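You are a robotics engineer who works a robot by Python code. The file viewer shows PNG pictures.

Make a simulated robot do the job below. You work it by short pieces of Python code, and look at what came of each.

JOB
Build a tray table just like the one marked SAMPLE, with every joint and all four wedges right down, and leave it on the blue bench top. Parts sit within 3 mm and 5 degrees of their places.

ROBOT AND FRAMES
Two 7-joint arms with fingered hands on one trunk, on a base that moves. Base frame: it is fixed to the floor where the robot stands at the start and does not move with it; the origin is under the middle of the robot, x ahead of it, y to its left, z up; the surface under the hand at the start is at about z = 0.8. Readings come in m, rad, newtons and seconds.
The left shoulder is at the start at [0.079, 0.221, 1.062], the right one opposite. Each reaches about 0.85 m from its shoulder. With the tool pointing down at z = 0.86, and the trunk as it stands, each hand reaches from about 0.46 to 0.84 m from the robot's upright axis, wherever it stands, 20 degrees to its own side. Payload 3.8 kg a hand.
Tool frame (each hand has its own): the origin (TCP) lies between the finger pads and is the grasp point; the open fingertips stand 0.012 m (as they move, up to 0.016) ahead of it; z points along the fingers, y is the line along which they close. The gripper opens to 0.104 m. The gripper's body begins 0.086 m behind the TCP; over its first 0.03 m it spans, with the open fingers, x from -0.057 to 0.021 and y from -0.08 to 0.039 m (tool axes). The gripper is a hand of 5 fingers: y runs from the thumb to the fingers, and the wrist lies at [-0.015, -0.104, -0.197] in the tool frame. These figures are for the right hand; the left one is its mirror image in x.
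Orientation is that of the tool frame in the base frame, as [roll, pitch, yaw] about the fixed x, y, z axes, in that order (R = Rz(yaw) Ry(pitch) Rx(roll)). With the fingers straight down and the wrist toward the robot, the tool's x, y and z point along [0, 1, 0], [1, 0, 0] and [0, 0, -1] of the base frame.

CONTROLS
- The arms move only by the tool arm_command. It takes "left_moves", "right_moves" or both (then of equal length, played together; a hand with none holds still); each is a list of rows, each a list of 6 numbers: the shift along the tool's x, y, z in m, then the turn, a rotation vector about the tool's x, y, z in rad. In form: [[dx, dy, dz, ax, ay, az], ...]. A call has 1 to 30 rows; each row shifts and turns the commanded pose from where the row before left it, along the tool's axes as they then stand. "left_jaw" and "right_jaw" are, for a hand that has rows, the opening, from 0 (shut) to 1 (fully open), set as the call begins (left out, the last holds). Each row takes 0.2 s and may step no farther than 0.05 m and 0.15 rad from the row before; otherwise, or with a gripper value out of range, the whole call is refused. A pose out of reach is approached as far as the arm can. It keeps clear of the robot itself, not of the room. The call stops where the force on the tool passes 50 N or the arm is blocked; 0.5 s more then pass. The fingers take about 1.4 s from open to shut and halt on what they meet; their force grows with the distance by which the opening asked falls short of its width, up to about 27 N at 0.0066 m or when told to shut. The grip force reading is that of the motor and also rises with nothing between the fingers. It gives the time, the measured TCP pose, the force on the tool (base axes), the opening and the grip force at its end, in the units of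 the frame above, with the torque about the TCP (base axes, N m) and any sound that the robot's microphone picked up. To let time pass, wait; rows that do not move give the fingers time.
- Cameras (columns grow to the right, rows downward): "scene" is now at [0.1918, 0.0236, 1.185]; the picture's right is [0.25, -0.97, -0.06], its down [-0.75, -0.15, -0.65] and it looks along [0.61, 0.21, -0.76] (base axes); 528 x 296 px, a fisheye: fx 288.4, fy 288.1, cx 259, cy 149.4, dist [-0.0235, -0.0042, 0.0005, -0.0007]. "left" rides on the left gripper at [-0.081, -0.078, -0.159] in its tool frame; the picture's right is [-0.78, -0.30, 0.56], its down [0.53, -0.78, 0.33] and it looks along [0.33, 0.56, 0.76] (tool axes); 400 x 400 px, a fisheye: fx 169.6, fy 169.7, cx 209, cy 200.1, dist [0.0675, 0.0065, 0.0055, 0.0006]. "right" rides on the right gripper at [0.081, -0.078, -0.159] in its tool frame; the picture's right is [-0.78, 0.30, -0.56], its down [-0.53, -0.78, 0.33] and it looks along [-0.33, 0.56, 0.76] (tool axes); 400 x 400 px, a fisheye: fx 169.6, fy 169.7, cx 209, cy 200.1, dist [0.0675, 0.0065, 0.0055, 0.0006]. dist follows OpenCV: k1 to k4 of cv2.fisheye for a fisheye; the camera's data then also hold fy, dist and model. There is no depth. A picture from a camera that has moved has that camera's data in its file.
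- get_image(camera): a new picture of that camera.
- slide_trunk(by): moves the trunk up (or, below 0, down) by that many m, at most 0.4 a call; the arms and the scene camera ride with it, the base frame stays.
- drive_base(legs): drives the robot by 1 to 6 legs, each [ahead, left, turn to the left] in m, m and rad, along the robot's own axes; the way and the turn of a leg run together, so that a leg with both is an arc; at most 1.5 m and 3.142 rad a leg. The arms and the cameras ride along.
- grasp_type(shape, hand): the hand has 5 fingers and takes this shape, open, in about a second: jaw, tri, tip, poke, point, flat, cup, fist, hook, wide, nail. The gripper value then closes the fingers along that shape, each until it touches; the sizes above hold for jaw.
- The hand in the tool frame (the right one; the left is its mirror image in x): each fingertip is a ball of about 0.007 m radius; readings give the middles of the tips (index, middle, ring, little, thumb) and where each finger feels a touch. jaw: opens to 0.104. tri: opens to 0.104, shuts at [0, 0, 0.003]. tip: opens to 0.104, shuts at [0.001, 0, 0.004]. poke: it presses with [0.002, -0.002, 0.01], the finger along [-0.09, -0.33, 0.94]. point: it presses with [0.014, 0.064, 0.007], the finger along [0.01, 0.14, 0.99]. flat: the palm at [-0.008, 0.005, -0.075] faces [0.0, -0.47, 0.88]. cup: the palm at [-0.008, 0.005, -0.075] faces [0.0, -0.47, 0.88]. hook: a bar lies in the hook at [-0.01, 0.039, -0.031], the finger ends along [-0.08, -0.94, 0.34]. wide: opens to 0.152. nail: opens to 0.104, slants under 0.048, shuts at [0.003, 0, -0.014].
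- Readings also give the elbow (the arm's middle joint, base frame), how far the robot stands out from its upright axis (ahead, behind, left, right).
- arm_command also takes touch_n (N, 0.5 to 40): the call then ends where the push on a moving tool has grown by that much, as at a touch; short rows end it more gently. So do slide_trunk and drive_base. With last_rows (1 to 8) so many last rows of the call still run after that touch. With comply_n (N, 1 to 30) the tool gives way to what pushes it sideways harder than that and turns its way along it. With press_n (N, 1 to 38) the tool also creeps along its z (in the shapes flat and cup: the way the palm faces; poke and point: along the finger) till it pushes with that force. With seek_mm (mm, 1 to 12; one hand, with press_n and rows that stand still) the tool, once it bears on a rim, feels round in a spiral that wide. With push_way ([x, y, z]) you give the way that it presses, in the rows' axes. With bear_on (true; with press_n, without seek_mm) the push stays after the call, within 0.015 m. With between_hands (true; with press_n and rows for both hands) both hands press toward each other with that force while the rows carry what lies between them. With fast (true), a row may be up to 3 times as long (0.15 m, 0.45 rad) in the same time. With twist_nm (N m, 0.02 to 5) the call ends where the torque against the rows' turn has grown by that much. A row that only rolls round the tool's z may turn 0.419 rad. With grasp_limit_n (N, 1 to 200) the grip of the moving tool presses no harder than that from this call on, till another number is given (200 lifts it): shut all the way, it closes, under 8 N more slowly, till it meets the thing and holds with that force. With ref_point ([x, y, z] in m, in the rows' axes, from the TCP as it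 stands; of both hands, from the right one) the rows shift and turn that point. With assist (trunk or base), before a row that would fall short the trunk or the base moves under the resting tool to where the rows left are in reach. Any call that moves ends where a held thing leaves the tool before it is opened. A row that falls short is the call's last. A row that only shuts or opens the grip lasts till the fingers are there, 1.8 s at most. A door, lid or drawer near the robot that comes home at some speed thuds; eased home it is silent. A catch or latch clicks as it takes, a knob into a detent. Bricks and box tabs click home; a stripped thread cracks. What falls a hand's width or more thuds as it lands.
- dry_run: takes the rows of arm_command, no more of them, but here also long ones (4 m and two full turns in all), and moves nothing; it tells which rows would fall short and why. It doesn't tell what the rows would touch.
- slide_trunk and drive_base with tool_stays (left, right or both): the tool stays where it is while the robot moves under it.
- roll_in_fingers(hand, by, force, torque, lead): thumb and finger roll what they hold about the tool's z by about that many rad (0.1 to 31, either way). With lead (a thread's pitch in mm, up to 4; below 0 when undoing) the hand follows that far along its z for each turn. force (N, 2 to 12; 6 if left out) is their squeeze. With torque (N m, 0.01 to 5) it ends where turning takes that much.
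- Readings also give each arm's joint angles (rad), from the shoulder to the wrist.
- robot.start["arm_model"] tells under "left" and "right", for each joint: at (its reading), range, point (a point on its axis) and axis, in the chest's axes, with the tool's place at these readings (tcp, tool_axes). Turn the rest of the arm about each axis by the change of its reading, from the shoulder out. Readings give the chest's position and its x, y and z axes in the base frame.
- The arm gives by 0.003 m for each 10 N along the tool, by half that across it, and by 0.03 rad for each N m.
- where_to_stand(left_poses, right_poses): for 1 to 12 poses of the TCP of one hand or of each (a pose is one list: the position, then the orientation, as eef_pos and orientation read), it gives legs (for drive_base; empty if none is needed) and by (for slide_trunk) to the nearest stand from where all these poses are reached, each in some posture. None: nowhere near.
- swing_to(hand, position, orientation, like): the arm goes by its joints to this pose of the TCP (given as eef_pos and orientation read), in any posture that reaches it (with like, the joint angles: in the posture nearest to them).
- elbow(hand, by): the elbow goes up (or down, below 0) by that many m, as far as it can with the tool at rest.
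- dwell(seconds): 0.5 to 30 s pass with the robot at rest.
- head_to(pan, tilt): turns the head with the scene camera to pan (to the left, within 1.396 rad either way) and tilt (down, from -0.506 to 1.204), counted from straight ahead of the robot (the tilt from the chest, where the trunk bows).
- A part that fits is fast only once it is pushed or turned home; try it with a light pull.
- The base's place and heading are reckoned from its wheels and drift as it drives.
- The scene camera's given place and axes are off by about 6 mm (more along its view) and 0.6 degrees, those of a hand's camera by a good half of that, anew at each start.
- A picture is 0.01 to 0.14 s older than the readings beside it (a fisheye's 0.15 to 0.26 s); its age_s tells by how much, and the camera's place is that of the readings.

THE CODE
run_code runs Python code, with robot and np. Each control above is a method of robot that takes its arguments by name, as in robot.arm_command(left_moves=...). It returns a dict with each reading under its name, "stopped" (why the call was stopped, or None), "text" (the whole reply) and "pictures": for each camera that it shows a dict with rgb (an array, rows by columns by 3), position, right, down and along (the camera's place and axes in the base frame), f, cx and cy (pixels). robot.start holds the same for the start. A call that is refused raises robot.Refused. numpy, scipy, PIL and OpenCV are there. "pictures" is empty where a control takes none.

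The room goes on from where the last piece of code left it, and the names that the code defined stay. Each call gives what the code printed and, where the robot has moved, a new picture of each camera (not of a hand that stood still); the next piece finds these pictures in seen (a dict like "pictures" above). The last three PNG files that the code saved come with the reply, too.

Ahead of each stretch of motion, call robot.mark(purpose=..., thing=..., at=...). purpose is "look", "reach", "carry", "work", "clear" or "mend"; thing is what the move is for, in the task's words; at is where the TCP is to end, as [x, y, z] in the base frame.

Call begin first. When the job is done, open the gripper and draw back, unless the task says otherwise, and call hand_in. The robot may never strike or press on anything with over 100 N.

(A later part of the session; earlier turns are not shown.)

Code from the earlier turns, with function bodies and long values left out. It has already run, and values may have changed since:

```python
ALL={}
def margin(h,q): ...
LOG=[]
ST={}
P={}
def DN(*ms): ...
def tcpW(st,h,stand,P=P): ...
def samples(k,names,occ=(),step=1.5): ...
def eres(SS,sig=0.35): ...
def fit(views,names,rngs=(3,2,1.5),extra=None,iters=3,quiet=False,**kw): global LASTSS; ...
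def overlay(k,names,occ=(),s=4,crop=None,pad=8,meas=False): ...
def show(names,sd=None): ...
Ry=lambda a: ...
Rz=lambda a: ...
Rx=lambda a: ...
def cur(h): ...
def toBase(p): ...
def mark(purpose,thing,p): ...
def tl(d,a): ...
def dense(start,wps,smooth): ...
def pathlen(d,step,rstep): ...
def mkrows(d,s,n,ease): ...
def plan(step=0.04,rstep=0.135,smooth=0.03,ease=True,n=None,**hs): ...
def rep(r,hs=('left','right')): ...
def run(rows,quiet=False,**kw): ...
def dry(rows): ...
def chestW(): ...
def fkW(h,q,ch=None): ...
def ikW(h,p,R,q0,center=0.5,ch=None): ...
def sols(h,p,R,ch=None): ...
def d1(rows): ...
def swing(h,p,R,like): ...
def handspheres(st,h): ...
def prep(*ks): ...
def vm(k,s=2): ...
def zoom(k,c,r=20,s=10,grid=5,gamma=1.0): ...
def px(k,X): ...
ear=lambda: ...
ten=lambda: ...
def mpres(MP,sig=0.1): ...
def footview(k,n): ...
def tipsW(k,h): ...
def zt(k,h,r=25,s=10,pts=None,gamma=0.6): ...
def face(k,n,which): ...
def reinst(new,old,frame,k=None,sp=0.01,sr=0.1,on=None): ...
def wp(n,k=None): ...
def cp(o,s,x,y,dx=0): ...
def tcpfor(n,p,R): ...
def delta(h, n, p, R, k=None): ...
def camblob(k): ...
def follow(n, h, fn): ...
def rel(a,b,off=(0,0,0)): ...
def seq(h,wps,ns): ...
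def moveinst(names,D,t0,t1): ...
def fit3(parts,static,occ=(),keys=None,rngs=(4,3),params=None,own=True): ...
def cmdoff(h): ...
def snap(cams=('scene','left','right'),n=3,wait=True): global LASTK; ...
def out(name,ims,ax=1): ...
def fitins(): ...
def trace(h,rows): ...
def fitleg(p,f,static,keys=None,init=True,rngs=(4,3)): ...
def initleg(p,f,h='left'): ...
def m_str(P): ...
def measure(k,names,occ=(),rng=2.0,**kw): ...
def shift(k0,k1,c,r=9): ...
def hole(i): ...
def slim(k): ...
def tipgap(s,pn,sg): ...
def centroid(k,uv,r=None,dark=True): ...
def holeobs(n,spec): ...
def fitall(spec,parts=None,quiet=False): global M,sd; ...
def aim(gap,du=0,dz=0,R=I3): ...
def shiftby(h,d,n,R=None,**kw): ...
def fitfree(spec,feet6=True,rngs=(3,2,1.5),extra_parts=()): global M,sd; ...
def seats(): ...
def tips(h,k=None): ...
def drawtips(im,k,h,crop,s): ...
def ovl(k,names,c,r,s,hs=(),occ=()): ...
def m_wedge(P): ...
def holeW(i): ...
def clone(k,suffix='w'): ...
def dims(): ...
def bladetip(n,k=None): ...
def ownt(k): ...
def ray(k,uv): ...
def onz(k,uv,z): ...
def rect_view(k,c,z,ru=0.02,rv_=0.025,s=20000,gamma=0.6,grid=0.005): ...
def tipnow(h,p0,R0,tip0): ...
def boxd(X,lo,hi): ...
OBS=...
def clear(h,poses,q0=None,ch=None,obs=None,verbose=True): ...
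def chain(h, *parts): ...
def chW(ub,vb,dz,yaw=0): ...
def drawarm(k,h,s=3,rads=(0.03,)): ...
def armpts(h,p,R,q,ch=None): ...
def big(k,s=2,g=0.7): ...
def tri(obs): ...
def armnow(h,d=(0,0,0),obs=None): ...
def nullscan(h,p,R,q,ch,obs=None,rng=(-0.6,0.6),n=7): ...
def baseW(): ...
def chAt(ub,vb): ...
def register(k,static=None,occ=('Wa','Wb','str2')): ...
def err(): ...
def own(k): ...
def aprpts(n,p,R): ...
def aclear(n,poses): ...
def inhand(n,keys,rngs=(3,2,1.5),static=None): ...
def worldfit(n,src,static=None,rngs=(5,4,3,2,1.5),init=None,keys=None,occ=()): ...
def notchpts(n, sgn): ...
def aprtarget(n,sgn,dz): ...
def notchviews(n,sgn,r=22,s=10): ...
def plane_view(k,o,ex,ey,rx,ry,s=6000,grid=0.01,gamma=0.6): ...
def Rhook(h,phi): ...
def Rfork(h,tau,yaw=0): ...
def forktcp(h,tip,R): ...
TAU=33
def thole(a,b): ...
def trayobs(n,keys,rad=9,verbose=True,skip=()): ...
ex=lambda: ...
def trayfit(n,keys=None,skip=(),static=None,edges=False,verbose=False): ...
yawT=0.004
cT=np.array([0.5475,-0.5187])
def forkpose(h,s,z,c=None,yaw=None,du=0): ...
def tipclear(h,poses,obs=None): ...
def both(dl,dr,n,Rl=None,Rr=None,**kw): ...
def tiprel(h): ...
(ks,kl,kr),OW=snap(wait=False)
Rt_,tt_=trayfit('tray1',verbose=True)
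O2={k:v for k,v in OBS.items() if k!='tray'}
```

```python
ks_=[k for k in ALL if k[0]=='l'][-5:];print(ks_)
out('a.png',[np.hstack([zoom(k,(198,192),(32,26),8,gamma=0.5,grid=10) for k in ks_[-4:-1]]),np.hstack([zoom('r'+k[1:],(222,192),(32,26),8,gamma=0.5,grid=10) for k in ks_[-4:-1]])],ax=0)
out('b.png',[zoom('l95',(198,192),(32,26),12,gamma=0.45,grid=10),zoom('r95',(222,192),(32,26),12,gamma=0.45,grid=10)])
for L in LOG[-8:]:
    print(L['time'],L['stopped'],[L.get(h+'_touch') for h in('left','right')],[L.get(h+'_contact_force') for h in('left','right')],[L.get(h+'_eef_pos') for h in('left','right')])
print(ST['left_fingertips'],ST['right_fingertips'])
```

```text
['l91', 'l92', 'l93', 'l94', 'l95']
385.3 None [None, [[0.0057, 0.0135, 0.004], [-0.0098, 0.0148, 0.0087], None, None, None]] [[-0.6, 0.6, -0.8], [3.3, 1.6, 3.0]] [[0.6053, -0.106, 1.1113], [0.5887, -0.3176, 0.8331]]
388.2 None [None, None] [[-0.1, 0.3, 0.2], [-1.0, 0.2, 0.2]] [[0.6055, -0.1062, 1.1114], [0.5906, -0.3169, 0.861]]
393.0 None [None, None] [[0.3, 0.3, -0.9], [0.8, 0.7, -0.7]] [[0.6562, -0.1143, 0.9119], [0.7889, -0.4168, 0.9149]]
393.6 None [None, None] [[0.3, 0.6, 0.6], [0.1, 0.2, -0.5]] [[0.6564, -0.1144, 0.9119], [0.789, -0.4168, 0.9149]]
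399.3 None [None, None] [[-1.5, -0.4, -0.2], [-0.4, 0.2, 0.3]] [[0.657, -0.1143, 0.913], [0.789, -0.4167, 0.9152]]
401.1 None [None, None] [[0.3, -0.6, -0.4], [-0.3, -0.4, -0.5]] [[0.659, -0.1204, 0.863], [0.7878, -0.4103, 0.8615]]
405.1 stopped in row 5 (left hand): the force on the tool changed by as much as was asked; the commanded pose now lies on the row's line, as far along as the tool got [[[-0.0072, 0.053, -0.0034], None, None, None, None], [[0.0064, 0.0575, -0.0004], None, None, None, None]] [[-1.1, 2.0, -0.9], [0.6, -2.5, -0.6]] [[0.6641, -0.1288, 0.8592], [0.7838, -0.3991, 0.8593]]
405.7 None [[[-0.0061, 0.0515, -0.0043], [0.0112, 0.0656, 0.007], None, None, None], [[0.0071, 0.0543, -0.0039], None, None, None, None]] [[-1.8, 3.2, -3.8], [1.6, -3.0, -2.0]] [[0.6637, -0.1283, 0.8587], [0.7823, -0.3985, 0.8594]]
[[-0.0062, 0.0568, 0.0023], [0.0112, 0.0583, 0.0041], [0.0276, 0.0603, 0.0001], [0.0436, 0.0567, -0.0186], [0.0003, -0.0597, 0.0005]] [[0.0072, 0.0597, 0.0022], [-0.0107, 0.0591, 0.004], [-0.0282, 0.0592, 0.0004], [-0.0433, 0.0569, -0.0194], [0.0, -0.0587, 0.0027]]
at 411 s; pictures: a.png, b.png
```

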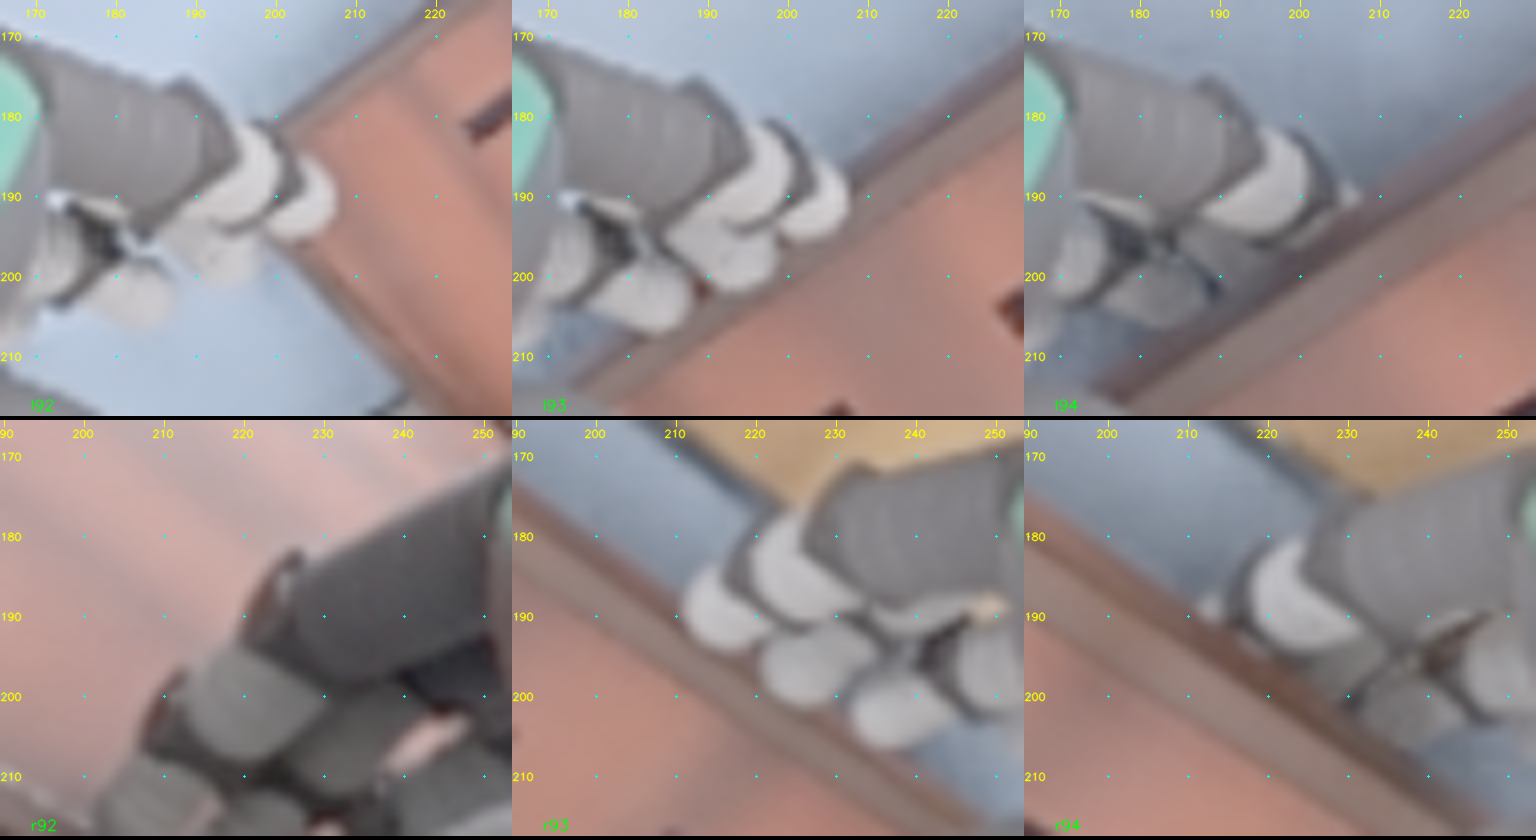

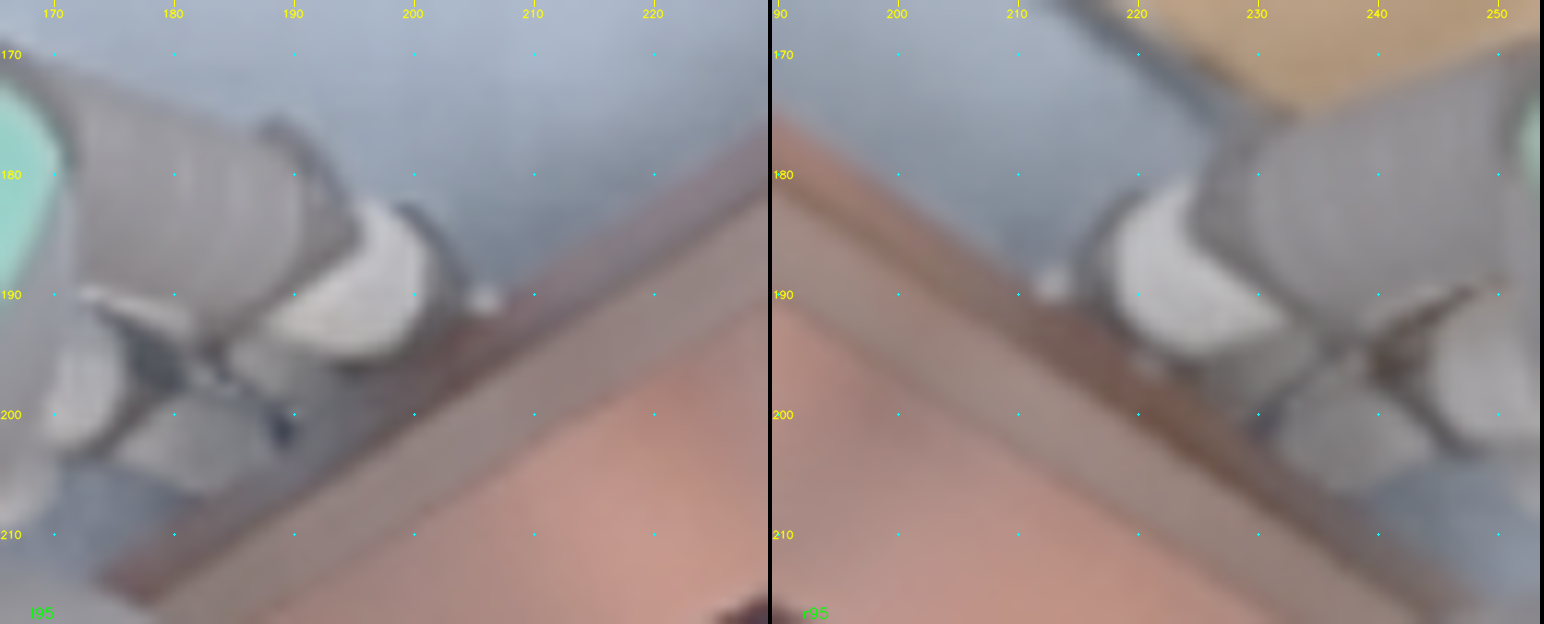

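```python
L_=[]
for k,p in ALL.items():
    if k[0] in 'lr' and 'st' in p:
        h='left' if k[0]=='l' else 'right';st=p['st']
        try: L_.append((k,st[h+'_opening'],np.round(np.array(st[h+'_fingertips'])[[0,1,2,4]]*1000).astype(int).tolist()))
        except Exception as e: pass
seen_=set()
for k,o,t in L_:
    key=(k[0],round(o,2),round(t[1][1]/8))
    if key in seen_: continue
    seen_.add(key);print(k,o,t)
print(ST['left_opening'],ST['right_opening'])
```

```text
l0 0.1039 [[-6, 57, 4], [10, 60, 3], [28, 60, 0], [0, -59, 2]]
r0 0.1036 [[5, 58, 3], [-12, 60, 4], [-28, 59, 0], [0, -59, 2]]
l2 0.0641 [[-6, 38, 4], [11, 39, 4], [27, 39, 0], [0, -40, 3]]
r2 0.0404 [[6, 26, 4], [-11, 28, 5], [-27, 29, 0], [0, -29, 3]]
r3 0.0004 [[6, 4, 4], [-10, 6, 3], [-28, 5, 2], [0, -14, 4]]
l3 0.0003 [[-6, 5, 4], [11, 4, 4], [27, 3, -1], [1, -7, 4]]
r19 0.042 [[6, 27, 4], [-11, 27, 3], [-27, 27, 2], [0, -29, 3]]
l27 0.0415 [[-6, 29, 4], [11, 28, 4], [28, 28, 0], [0, -29, 3]]
r27 0.0947 [[9, 59, 3], [-9, 59, 4], [-24, -7, -55], [0, -59, 0]]
r28 0.0477 [[8, 31, 4], [-9, 31, 4], [-24, -7, -55], [0, -32, 2]]
l29 0.0025 [[-5, 8, 4], [7, 7, 2], [24, -6, -63], [-2, -11, 3]]
r29 0.0199 [[9, 17, 4], [-9, 17, 4], [-25, -4, -65], [0, -16, 3]]
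l47 0.0974 [[0, 57, 2], [9, -4, -47], [25, -7, -56], [0, -59, 1]]
l48 0.0902 [[0, 57, 2], [9, -4, -47], [25, -7, -56], [0, -60, 1]]
r50 0.0932 [[0, 58, 2], [-9, -4, -48], [-26, -7, -55], [-1, -59, 2]]
r51 0.0304 [[1, 24, 4], [-9, -4, -47], [-25, -7, -56], [0, -25, 3]]
r52 0.0101 [[0, 13, 5], [-7, -2, -59], [-24, -4, -66], [0, -15, 3]]
l60 0.0336 [[0, 24, 4], [9, -4, -47], [25, -6, -55], [0, -26, 3]]
l64 0.0131 [[-1, 12, 4], [9, -3, -59], [25, -4, -65], [-1, -16, 4]]
l73 0.0352 [[0, 24, 3], [9, -4, -48], [26, -8, -56], [0, -25, 3]]
r73 0.0574 [[8, 36, 4], [-9, 36, 4], [-25, -7, -56], [0, -36, 3]]
r76 0.0268 [[8, 19, 4], [-8, 19, 4], [-25, -5, -65], [0, -23, 3]]
r86 0.0276 [[9, 21, 4], [-9, 21, 3], [-25, -4, -65], [0, -21, 2]]
l87 0.0399 [[-8, 33, -16], [11, 37, -10], [27, 32, -15], [-49, 47, -42]]
l88 0.0953 [[-6, 58, 3], [11, 58, 4], [28, 59, -1], [0, -60, 0]]
r90 0.008 [[5, 10, 4], [-11, 11, 4], [-27, 10, -1], [0, -10, 2]]
r93 0.1008 [[6, 58, 1], [-11, 59, 4], [-29, 60, -1], [0, -59, 3]]
l94 0.0938 [[-6, 57, 2], [11, 58, 4], [28, 60, 0], [0, -60, 0]]
0.0938 0.101
at 411 s; pictures: none, as the robot has not moved
```

```python
ims=[zoom(k,(200,205),(50,40),5,gamma=0.6,grid=10) for k in ('l0','l2','l27')]
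ims2=[zoom(k,(218,205),(50,40),5,gamma=0.6,grid=10) for k in ('r0','r19','r90')]
out('a.png',[np.hstack(ims),np.hstack(ims2)],ax=0)
ims=[]
for k,h in (('s0','left'),('s2','left'),('s2','right'),('s19','right'),('s27','left'),('s93','left'),('s93','right'),('s95','left')):
    if k in ALL:
        c=px(k,tips(h,k)[1]+[0,0,0.02]);im=zoom(k,c,(40,40),5,gamma=0.6,grid=100);ims.append(im)
        R,t=tcpW(ALL[k]['st'],h,ALL[k]['stand']);print(k,h,np.round(c),np.round(R[:,0],2),ALL[k]['st'][h+'_opening'])
out('b.png',[np.hstack(ims[:4]),np.hstack(ims[4:8])],ax=0)
```

```text
s0 left [202. -30.] [ 0.4   0.92 -0.  ] 0.1039
s2 left [-50.  55.] [ 0.4   0.92 -0.  ] 0.1039
s2 right [241. -18.] [0.4  0.92 0.  ] 0.1036
s19 right [314.  11.] [-0.91 -0.06 -0.42] 0.042
s27 left [81. 77.] [ 0.98 -0.22  0.  ] 0.0415
s93 left [175. 161.] [-1.   -0.01  0.  ] 0.0953
s93 right [348. 160.] [1. 0. 0.] 0.1008
s95 left [186. 176.] [-1.   -0.01  0.  ] 0.0938
at 411 s; pictures: a.png, b.png
```

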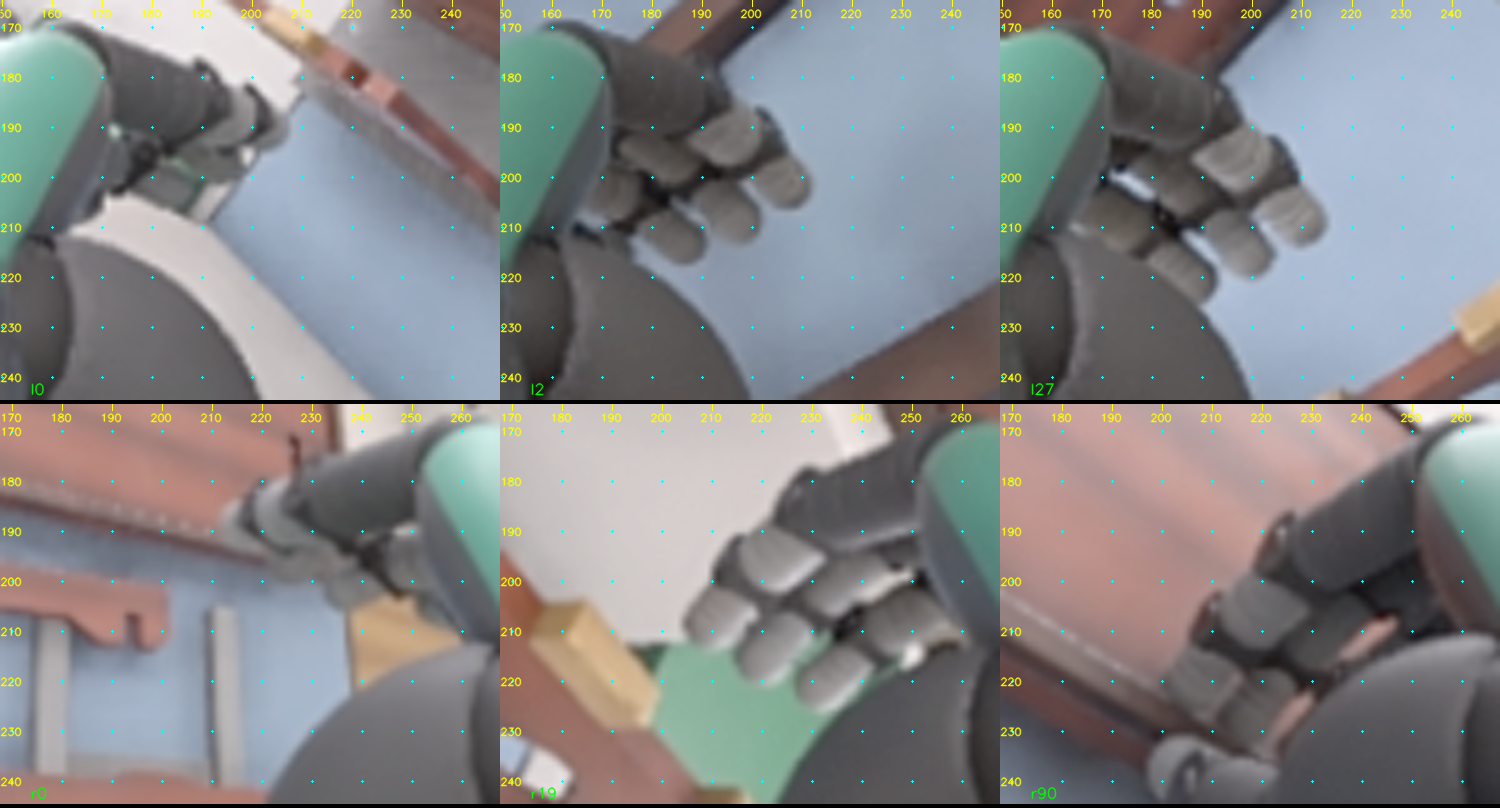

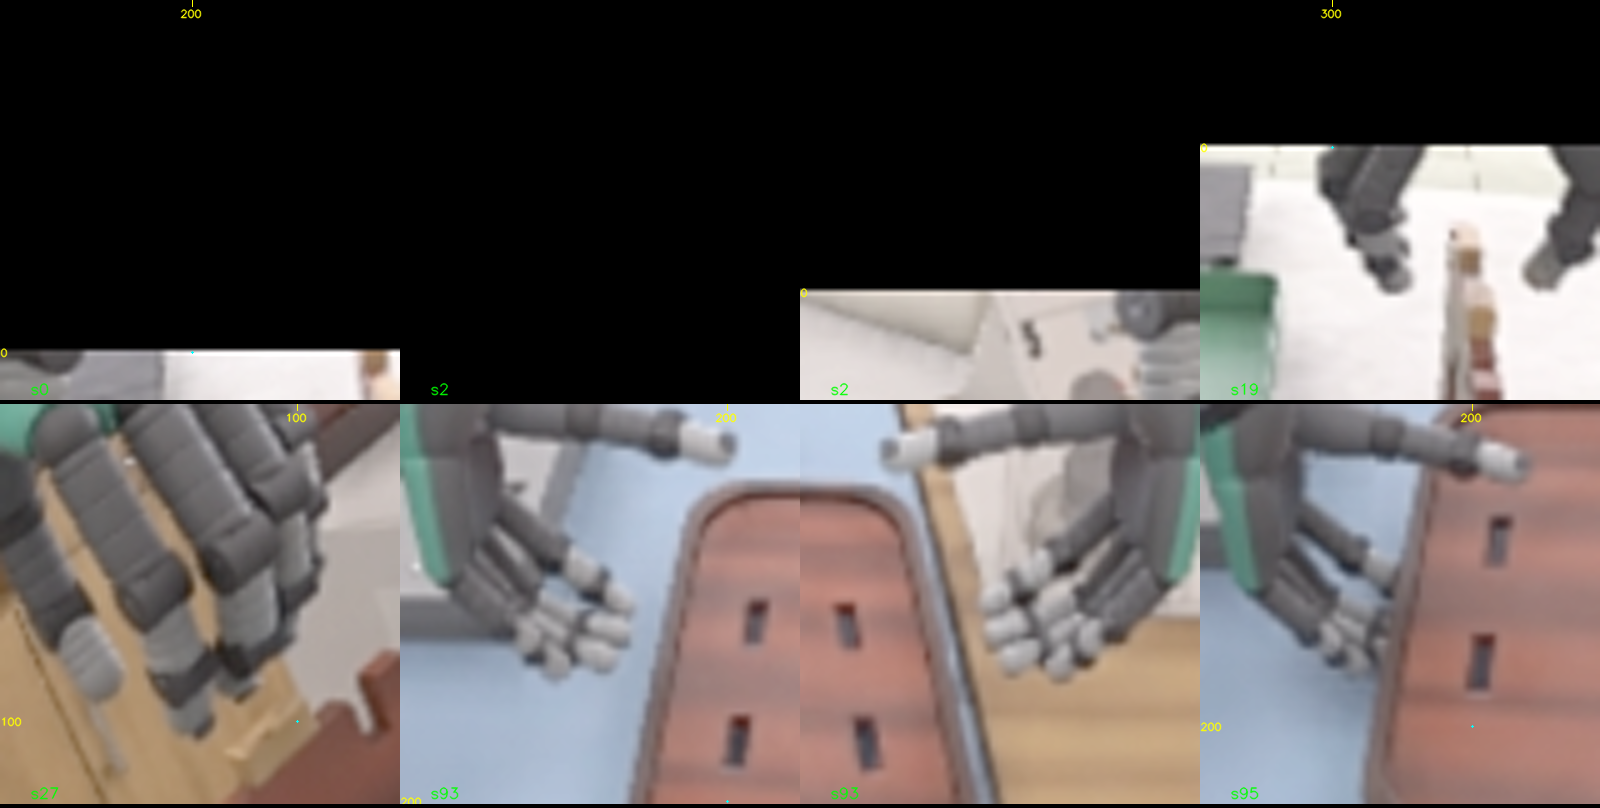

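```python
def fork2(h,s,z,yj,c=None,yaw=None,du=0.001,tau=None):
    # middle fingertip s inside the tray's end, at height z, finger at tool y=yj
    sg=-1 if h=='right' else 1;yaw=yawT if yaw is None else yaw;c=cT if c is None else c
    ey=np.array([-np.sin(yaw),np.cos(yaw),0]);ex_=np.array([np.cos(yaw),np.sin(yaw),0]);R=Rfork(h,tau or TAU,yaw)
    tip=np.array([c[0],c[1],z])+du*ex_+sg*ey*(0.177-s)
    return tip-R@[sg*0.011,yj,0.004],R
cT=tt_.copy();yawT=0.008
O2={k:v for k,v in OBS.items() if k!='tray'}
def carddist(p,R):
    o=[]
    for nm,X,r_ in armpts('right',p,R,np.array(ST['right_joint angles'])):
        d=((0.613+0.55*(X[2]-0.8))-X[0])/np.hypot(1,0.55);dv=max(0,X[1]+0.738);dz=max(0,X[2]-1.07)
        o.append((round(float(np.linalg.norm([max(d,0),dv,dz])-r_),3),nm))
    return sorted(o)[:2]
for h in ('left','right'):
    ps=[fork2(h,-0.013,0.809,0.032),fork2(h,0.012,0.809,0.032),fork2(h,0.016,0.825,0.015)]
    print(h,np.round(cmdoff(h)*1000,1));clear(h,ps,obs=O2)
    if h=='right': print([carddist(*p) for p in ps])
```

```text
left [-1.3 -0.6  0.5]
[ 0.557 -0.344  0.838] clr 0.040 knuck-bench e 0.0000 marg 0.83 [ 1.22  0.75 -1.43  1.23  1.66 -1.18  1.95] elb [ 0.25 -0.11  1.12]
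[ 0.558 -0.369  0.838] clr 0.040 knuck-bench e 0.0000 marg 0.84 [ 1.22  0.71 -1.43  1.24  1.64 -1.17  2.01] elb [ 0.25 -0.12  1.12]
[ 0.558 -0.364  0.84 ] clr 0.042 knuck-bench e 0.0000 marg 0.83 [ 1.23  0.72 -1.43  1.24  1.64 -1.17  2.  ] elb [ 0.25 -0.12  1.12]
right [-0.1  2.8  1.2]
[ 0.56  -0.696  0.838] clr 0.014 cam-card2 e 0.0000 marg 0.79 [ 1.18  0.75 -1.35  1.2   1.63 -1.22  1.9 ] elb [ 0.25 -0.91  1.11]
[ 0.56  -0.671  0.838] clr 0.014 cam-card2 e 0.0000 marg 0.81 [ 1.2   0.72 -1.39  1.22  1.63 -1.19  1.96] elb [ 0.25 -0.91  1.11]
[ 0.56  -0.676  0.84 ] clr 0.016 cam-card2 e 0.0000 marg 0.81 [ 1.21  0.73 -1.4   1.22  1.64 -1.19  1.95] elb [ 0.25 -0.91  1.12]
[[(0.042, 'cam'), (0.076, 'palm')], [(0.042, 'cam'), (0.076, 'palm')], [(0.043, 'cam'), (0.077, 'knuck')]]
at 413 s; pictures: scene
```

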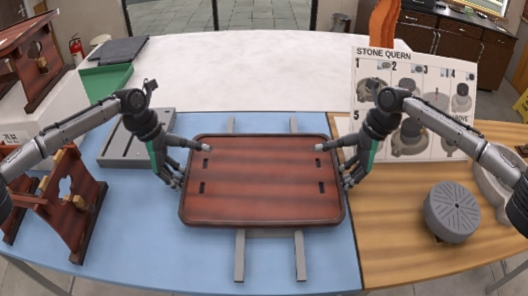

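```python
def goto2(pl,pr,n,comp=0.7,**kw):
    ol,or_=cmdoff('left'),cmdoff('right')
    rows=seq('left',[(pl[0]-comp*ol,pl[1])],[n]);rows.update(seq('right',[(pr[0]-comp*or_,pr[1])],[n]))
    return run(rows,**kw)
mark('reach','tray',fork2('right',0.012,0.809,0.032)[0])
r=goto2(fork2('left',-0.027,0.809,0.059),fork2('right',-0.027,0.809,0.059),3)
r=goto2(fork2('left',-0.013,0.8100,0.032),fork2('right',-0.013,0.8100,0.032),4,left_jaw=0.48,right_jaw=0.48)
(ks,kl,kr),OW=snap()
P['tray1.z']-=0.003;P['tray1.ry']+=0.025
Rt_,tt_=trayfit('tray1',verbose=True)
for h in ('left','right'): print(h,np.round(tiprel(h)*1000,1).tolist(),np.round(tips(h)[:,2]*1000,1),ST[h+'_touch'])
out('a.png',[ovl(ks,['tray1'],(263,180),(110,60),7,hs=('left','right'))])
out('b.png',[ovl(kl,['tray1'],(215,205),(65,55),6,hs=('left',)),ovl(kr,['tray1'],(200,205),(65,55),6,hs=('right',))])
```

```text
t 415.4 stopped: None
  left [ 558.1 -345.3  860.1] z [ 0.008 -0.838 -0.546] y [-0.005  0.546 -0.838] F [ 0.6 -0.5 -0.3] T [-0.01 -0.02  0.01] open 0.0979 grip 0.1 q [ 1.25  0.77 -1.41  1.27  1.66 -1.22  1.99]
  right [ 560.5 -697.3  860.8] z [-0.001  0.839 -0.544] y [ 0.002 -0.544 -0.839] F [0.  0.  0.1] T [ 0.02 -0.01 -0.03] open 0.1027 grip 0.0 q [ 1.18  0.78 -1.29  1.25  1.6  -1.27  1.94]
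  > left joints allow a turn about the tool's z of: [1.222, -0.873]
  > right joints allow a turn about the tool's z of: [0.698, -1.222]
t 416.7 stopped: None
  left [ 557.5 -341.2  841.3] z [ 0.001 -0.834 -0.552] y [ 0.002  0.552 -0.834] F [-0.6  1.1  6.7] T [ 0.31  0.07 -0.03] open 0.0471 grip 0.0 q [ 1.22  0.75 -1.42  1.23  1.65 -1.19  1.95]
  right [ 559.4 -698.   840. ] z [-0.008  0.838 -0.545] y [ 0.008 -0.545 -0.839] F [-0.  -1.7  3.4] T [-0.14  0.03  0.  ] open 0.0526 grip 9.7 q [ 1.15  0.76 -1.29  1.2   1.6  -1.25  1.9 ]
  > left_touch: [-, [0.0112, 0.0518, -0.004], -, -, -]
  > right_touch: [-, [-0.0109, 0.0509, -0.0045], -, -, -]
  > left joints allow a turn about the tool's z of: [1.222, -0.698]
  > right joints allow a turn about the tool's z of: [0.698, -1.222]
s96 1 1 [-0.81 -0.73] 0.95 ; s96 1 -1 [ 0.27 -0.36] 1.0 ; s96 -1 1 [-0.8  -0.06] 0.98 ; s96 -1 -1 [-0.08  0.09] 1.05 ; 
l96 1 1 [-0.11 -0.13] 1.02 ; l96 -1 -1 [ 0.49 -0.02] 1.17 ; 
r96 1 -1 [ 0.53 -0.07] 0.97 ; r96 -1 1 [0.11 0.01] 1.12 ; 
8 holes, rms px 0.28 sd [0.2, 0.3, 0.3, 1.5, 4.8, 1.1]
tray1 [ 546.6 -519.8  818.2] rot mrad [-4.4 -3.8 10.1]
left [[18.2, 190.6, -5.9], [0.9, 189.4, -4.5], [-15.3, 194.8, -4.9], [-30.6, 206.5, 0.3], [12.1, 156.7, 48.5]] [811.5 812.8 812.4 817.4 866. ] [None, [0.0113, 0.05, -0.0028], None, None, None]
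right [[17.0, -188.4, -7.7], [0.2, -188.8, -5.7], [-17.2, -192.3, -5.9], [-32.1, -205.1, -1.7], [11.7, -155.9, 47.9]] [811.4 813.3 813.  817.3 866.8] [None, [-0.0108, 0.0493, -0.0034], None, None, None]
at 417 s; pictures: scene, right, left, a.png, b.png
```

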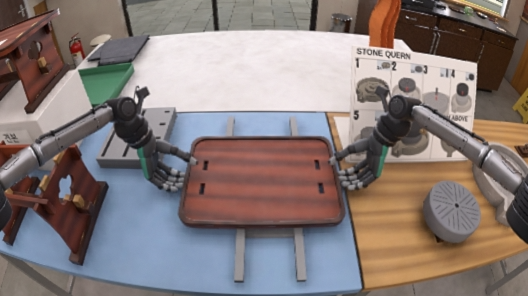

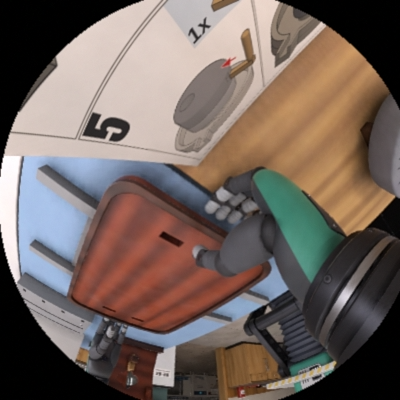

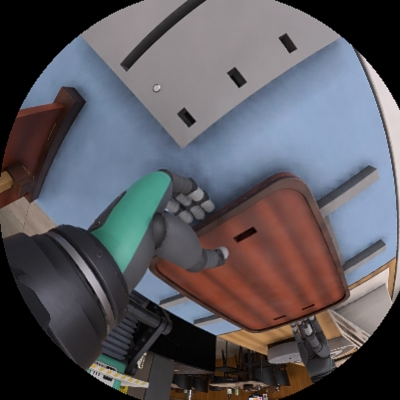

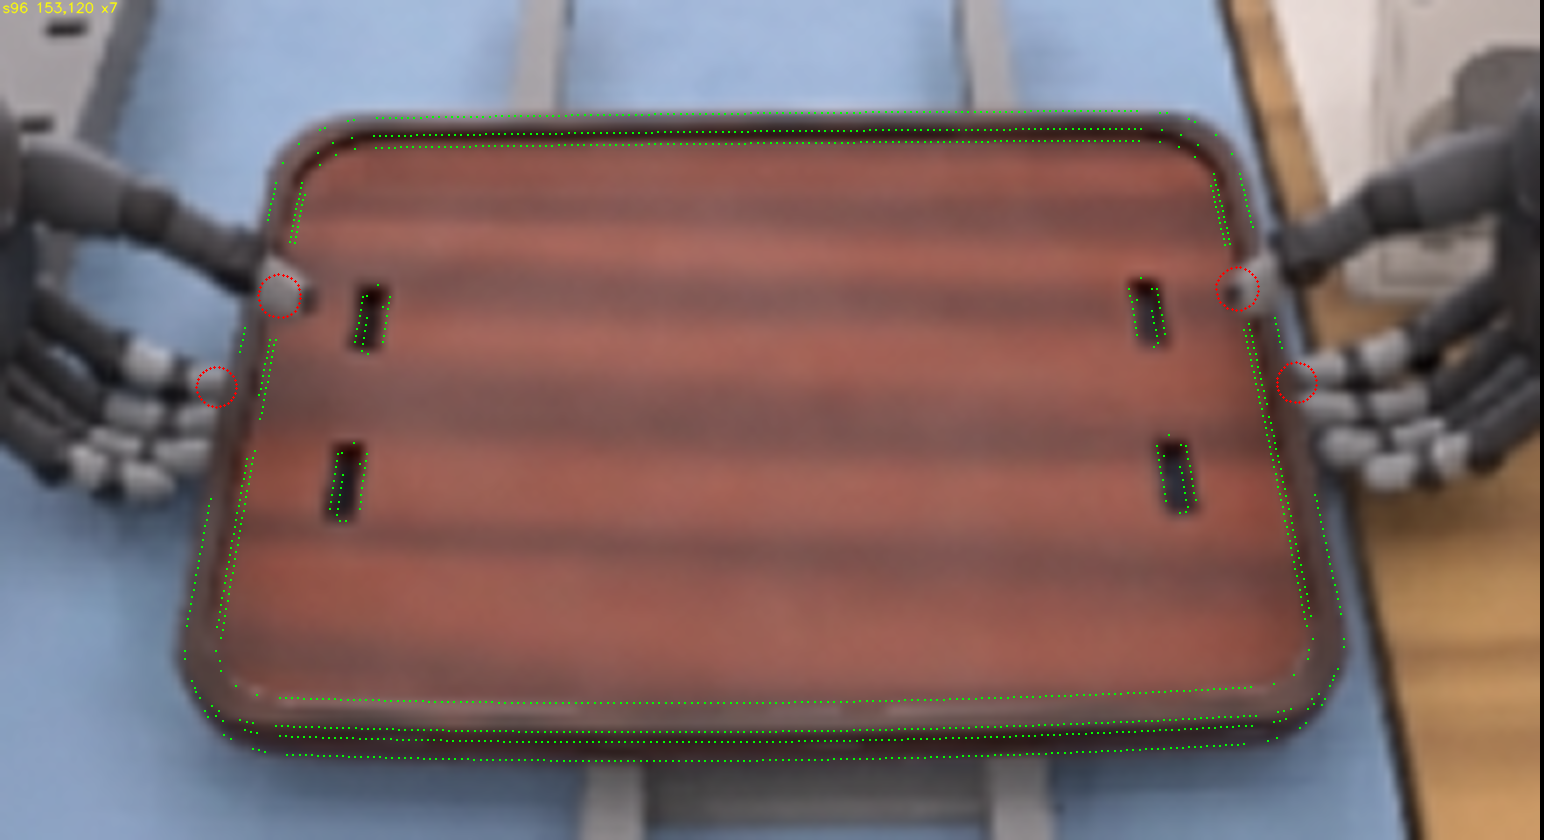

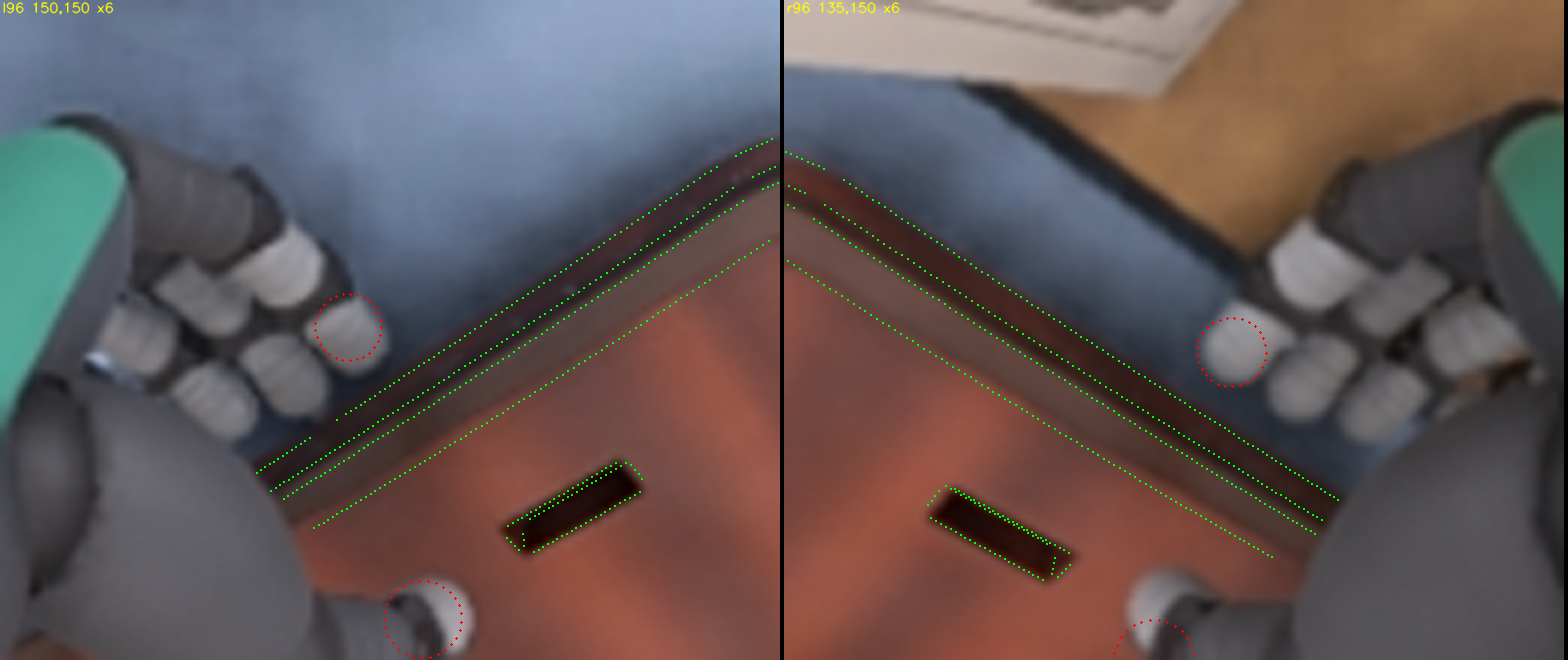

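```python
out('a.png',[zoom('s96',(177,179),(20,16),18,gamma=0.7),zoom('s96',(348,177),(20,16),18,gamma=0.7)])
out('b.png',[zoom('l96',(193,203),(26,22),14,gamma=0.7),zoom('r96',(226,203),(26,22),14,gamma=0.7)])
print({k:v for k,v in ST.items() if 'force' in k or 'opening' in k})
```

```text
{'left_contact_force': [-1.2, 1.4, 2.7], 'left_opening': 0.0489, 'left_grip_force': 0.0, 'right_contact_force': [-0.3, -0.3, 2.8], 'right_opening': 0.0481, 'right_grip_force': 0.0, 'left_mean force': [-0.62, 1.28, 3.81], 'right_mean force': [0.21, -0.39, 2.16]}
at 417 s; pictures: a.png, b.png
```

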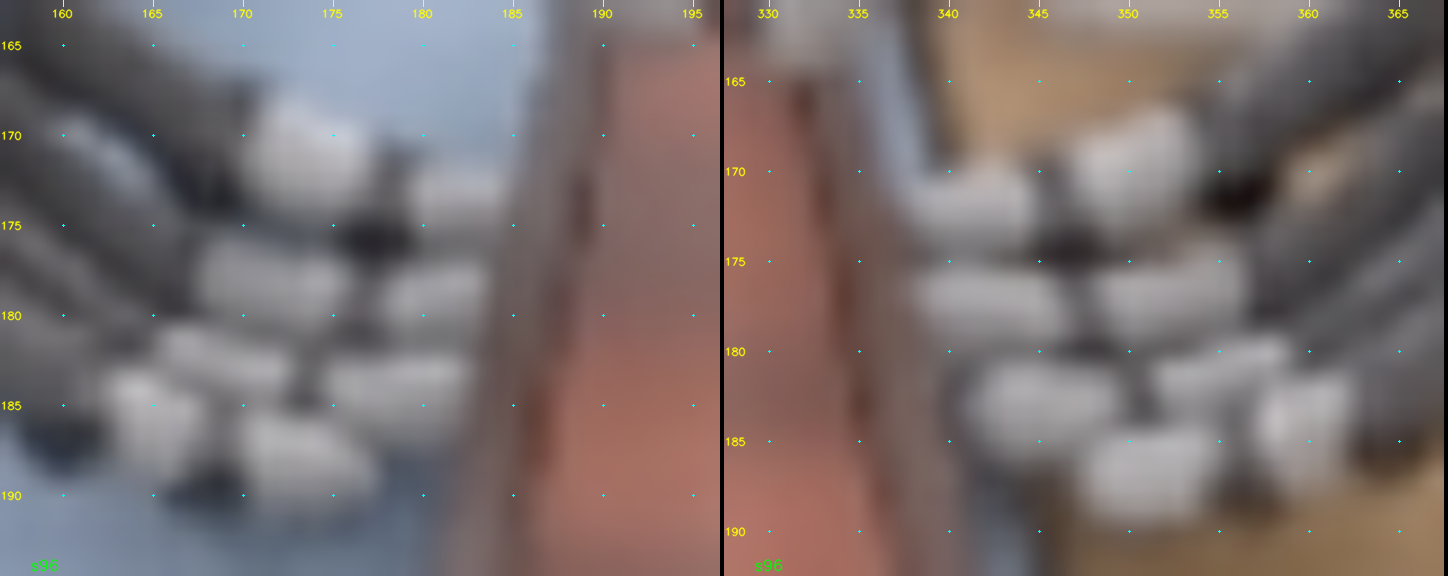

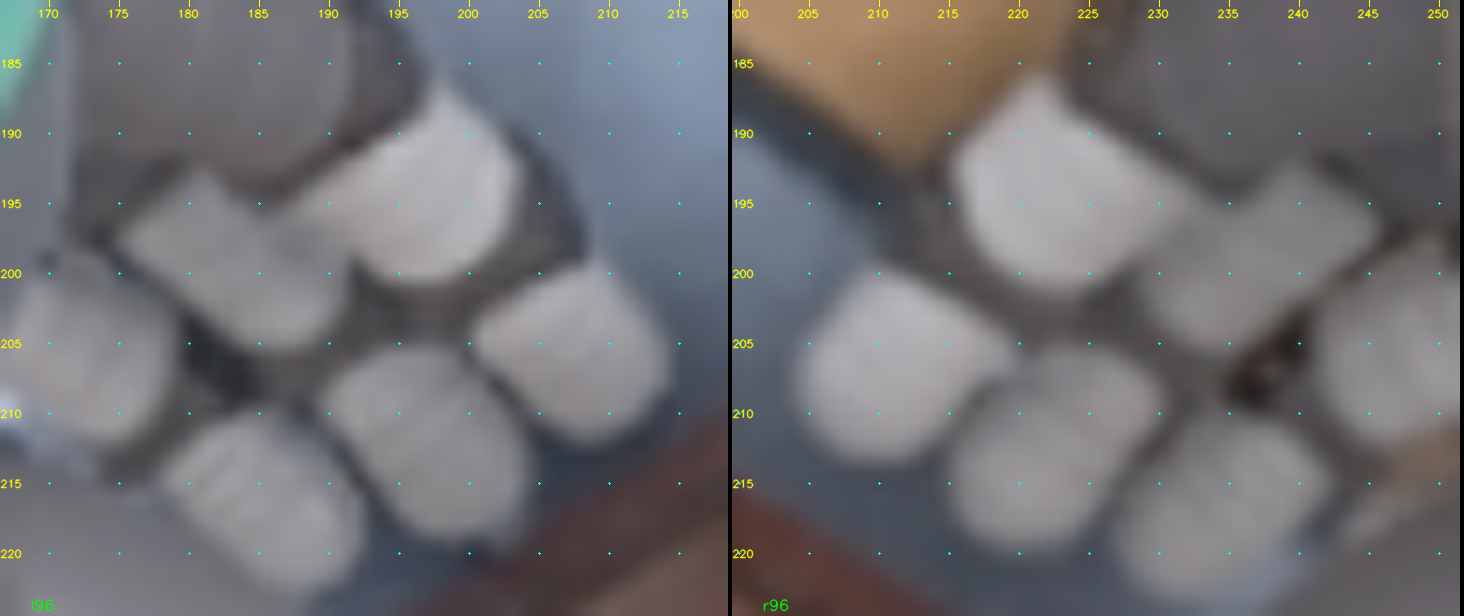

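```python
cT=tt_.copy();yawT=0.010
def fork3(h,s,dz,tau):
    # knuckle (back of the middle finger's last joint) dz over the bench, middle tip s inside the tray's end
    sg=-1 if h=='right' else 1;p,R=fork2(h,s,0.81,0.0315,tau=tau)
    a=np.radians(33);kc=np.array([sg*0.011,0.050-0.010*np.cos(a),-0.0032-0.010*np.sin(a)])
    p[2]+=0.7997+dz+0.010-(p+R@kc)[2];return p,R
for h in ('left','right'):
    ps=[fork3(h,-0.011,0.0005,43),fork3(h,0.013,0.0005,43)];clear(h,ps,obs=O2)
    p,R=ps[0];print(np.round((np.array(ST[h+'_fingertips'])@R.T+p)[:,2]*1000,1))
r=goto2(fork3('left',-0.011,0.0005,43),fork3('right',-0.011,0.0005,43),3,comp=0.4)
for h in ('left','right'): print(h,np.round(tiprel(h)*1000,1).tolist(),np.round(tips(h)[:,2]*1000,1),ST[h+'_touch'],np.round(cmdoff(h)*1000,1))
```

```text
[ 0.557 -0.35   0.835] clr 0.050 knuck-bench e 0.0000 marg 0.77 [ 1.29  0.7  -1.51  1.27  1.51 -1.24  2.12] elb [ 0.26 -0.13  1.13]
[ 0.557 -0.374  0.835] clr 0.050 knuck-bench e 0.0000 marg 0.77 [ 1.3   0.65 -1.52  1.27  1.5  -1.23  2.17] elb [ 0.27 -0.14  1.13]
[808.7 809.8 810.3 817.3 856.6]
[ 0.56  -0.689  0.835] clr 0.024 cam-card2 e 0.0000 marg 0.74 [ 1.25  0.71 -1.44  1.25  1.48 -1.27  2.06] elb [ 0.26 -0.9   1.12]
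[ 0.56  -0.665  0.835] clr 0.025 cam-card2 e 0.0000 marg 0.76 [ 1.28  0.67 -1.48  1.25  1.49 -1.25  2.11] elb [ 0.27 -0.89  1.13]
[808.7 810.6 811.  817.5 857.6]
t 418.3 stopped: None
  left [ 555.1 -350.3  835.9] z [ 0.007 -0.73  -0.683] y [-0.009  0.683 -0.73 ] F [-0.3 -0.2  2.8] T [0.08 0.04 0.03] open 0.0497 grip 0.0 q [ 1.28  0.7  -1.48  1.27  1.5  -1.25  2.13]
  right [ 560.3 -688.2  835.3] z [-0.011  0.731 -0.683] y [ 0.007 -0.682 -0.731] F [ 0.1 -0.1  2.8] T [-0.11  0.03 -0.02] open 0.0497 grip 0.1 q [ 1.21  0.7  -1.36  1.25  1.44 -1.31  2.06]
  > left_touch: [-, [0.0113, 0.0511, -0.0017], -, -, -]
  > right_touch: [-, [-0.0119, 0.051, -0.0021], -, -, -]
  > left joints allow a turn about the tool's z of: [1.222, -0.873]
  > right joints allow a turn about the tool's z of: [0.698, -1.222]
left [[16.1, 188.4, -7.6], [-0.6, 188.6, -8.1], [-17.4, 192.0, -5.7], [-32.8, 202.5, 1.4], [10.6, 145.5, 40.1]] [809.9 809.3 811.6 818.6 857.7] [None, [0.0113, 0.0511, -0.0017], None, None, None] [ 1.9 -0.7 -1.8]
right [[17.8, -185.8, -9.9], [0.4, -187.0, -9.7], [-16.4, -189.5, -7.3], [-31.1, -201.4, -0.8], [12.6, -144.2, 39.3]] [809.2 809.4 811.7 818.2 858.1] [None, [-0.0119, 0.051, -0.0021], None, None, None] [ 0.8 -1.1 -1.3]
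at 418 s; pictures: scene, right, left
```

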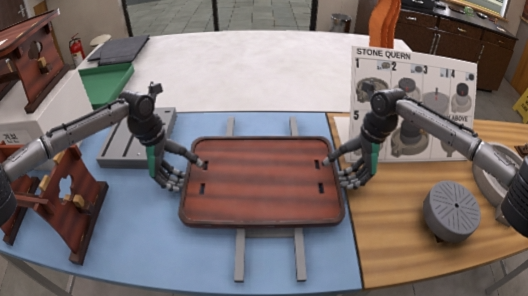

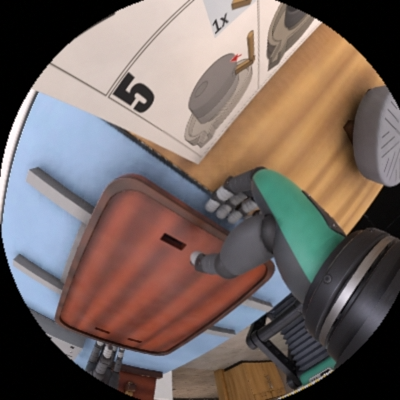

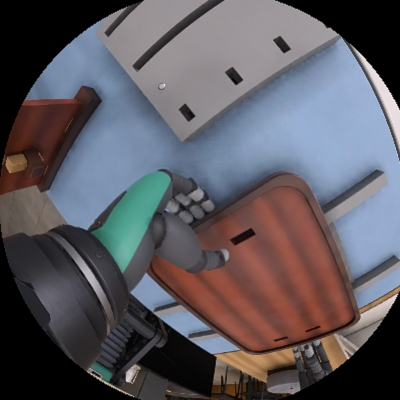

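```python
ey_=np.array([-0.01,1,0])
r=both(-0.0215*ey_+[0,0,0.0005],0.0205*ey_+[0,0,0.0005],6,touch_n=7)
(ks,kl,kr),OW=snap()
Rt_,tt_=trayfit('tray1',verbose=True)
for h in ('left','right'): print(h,np.round(tiprel(h)*1000,1).tolist(),np.round(tips(h)[:,2]*1000,1),ST[h+'_touch'],ST[h+'_mean force'],np.round(cmdoff(h)*1000,1))
out('b.png',[ovl(kl,['tray1'],(205,205),(65,55),6,hs=('left',)),ovl(kr,['tray1'],(210,205),(65,55),6,hs=('right',))])
```

```text
t 420.0 stopped: None
  left [ 556.6 -368.   834.5] z [ 0.006 -0.723 -0.691] y [-0.011  0.69  -0.723] F [0.7 5.3 4.3] T [ 0.29  0.08 -0.11] open 0.0501 grip 0.0 q [ 1.28  0.66 -1.49  1.27  1.48 -1.26  2.16]
  right [ 558.7 -669.9  835.9] z [-0.011  0.727 -0.686] y [ 0.006 -0.686 -0.727] F [-0.  -2.7  0.3] T [-0.05 -0.03  0.08] open 0.0504 grip 0.1 q [ 1.21  0.67 -1.37  1.25  1.42 -1.31  2.1 ]
  > left_touch: [[-0.0071, 0.032, -0.0086], [0.0101, 0.0506, -0.0018], [0.0279, 0.0332, -0.0083], [0.043, 0.0316, -0.009], -]
  > right_touch: [[0.0062, 0.0322, -0.0087], [-0.0123, 0.0511, -0.0017], [-0.0284, 0.0321, -0.0072], [-0.0425, 0.0323, -0.0089], -]
  > left joints allow a turn about the tool's z of: [1.396, -0.873]
  > right joints allow a turn about the tool's z of: [0.698, -1.222]
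s97 -1 1 [ 0.16 -0.29] 0.94 ; s97 -1 -1 [0.91 0.02] 0.95 ; 
l97 1 1 [-0.06 -0.14] 1.06 ; l97 -1 -1 [ 0.36 -0.14] 1.09 ; 
r97 1 1 [-0.16  0.67] 0.96 ; r97 1 -1 [0.06 0.14] 0.99 ; r97 -1 1 [0.17 0.08] 1.06 ; 
7 holes, rms px 0.20 sd [0.3, 0.3, 0.4, 1.8, 5.3, 0.9]
tray1 [ 547.4 -521.7  818.8] rot mrad [ -4.6 -16.1  13. ]
left [[18.0, 173.3, -9.7], [1.0, 172.7, -9.1], [-16.2, 176.6, -6.3], [-30.6, 186.5, 0.4], [12.7, 129.1, 38.6]] [808.5 808.9 811.3 817.8 856.9] [[-0.0067, 0.032, -0.0088], [0.0111, 0.0503, -0.0021], [0.0277, 0.0331, -0.0076], [0.0429, 0.0327, -0.0092], None] [-2.38, 4.5, 3.2] [-0.3 -4.2 -1.3]
right [[15.0, -168.1, -11.2], [-2.1, -166.1, -9.0], [-18.3, -171.6, -7.8], [-32.9, -182.0, -0.7], [10.6, -124.0, 38.8]] [808.6 810.5 811.5 818.4 858.3] [[0.0074, 0.0325, -0.0088], [-0.0107, 0.05, -0.0009], [-0.0278, 0.0318, -0.008], [-0.0428, 0.0316, -0.0094], None] [1.48, -2.7, 0.55] [ 1.6  1.3 -0.9]
at 420 s; pictures: scene, right, left, b.png
```

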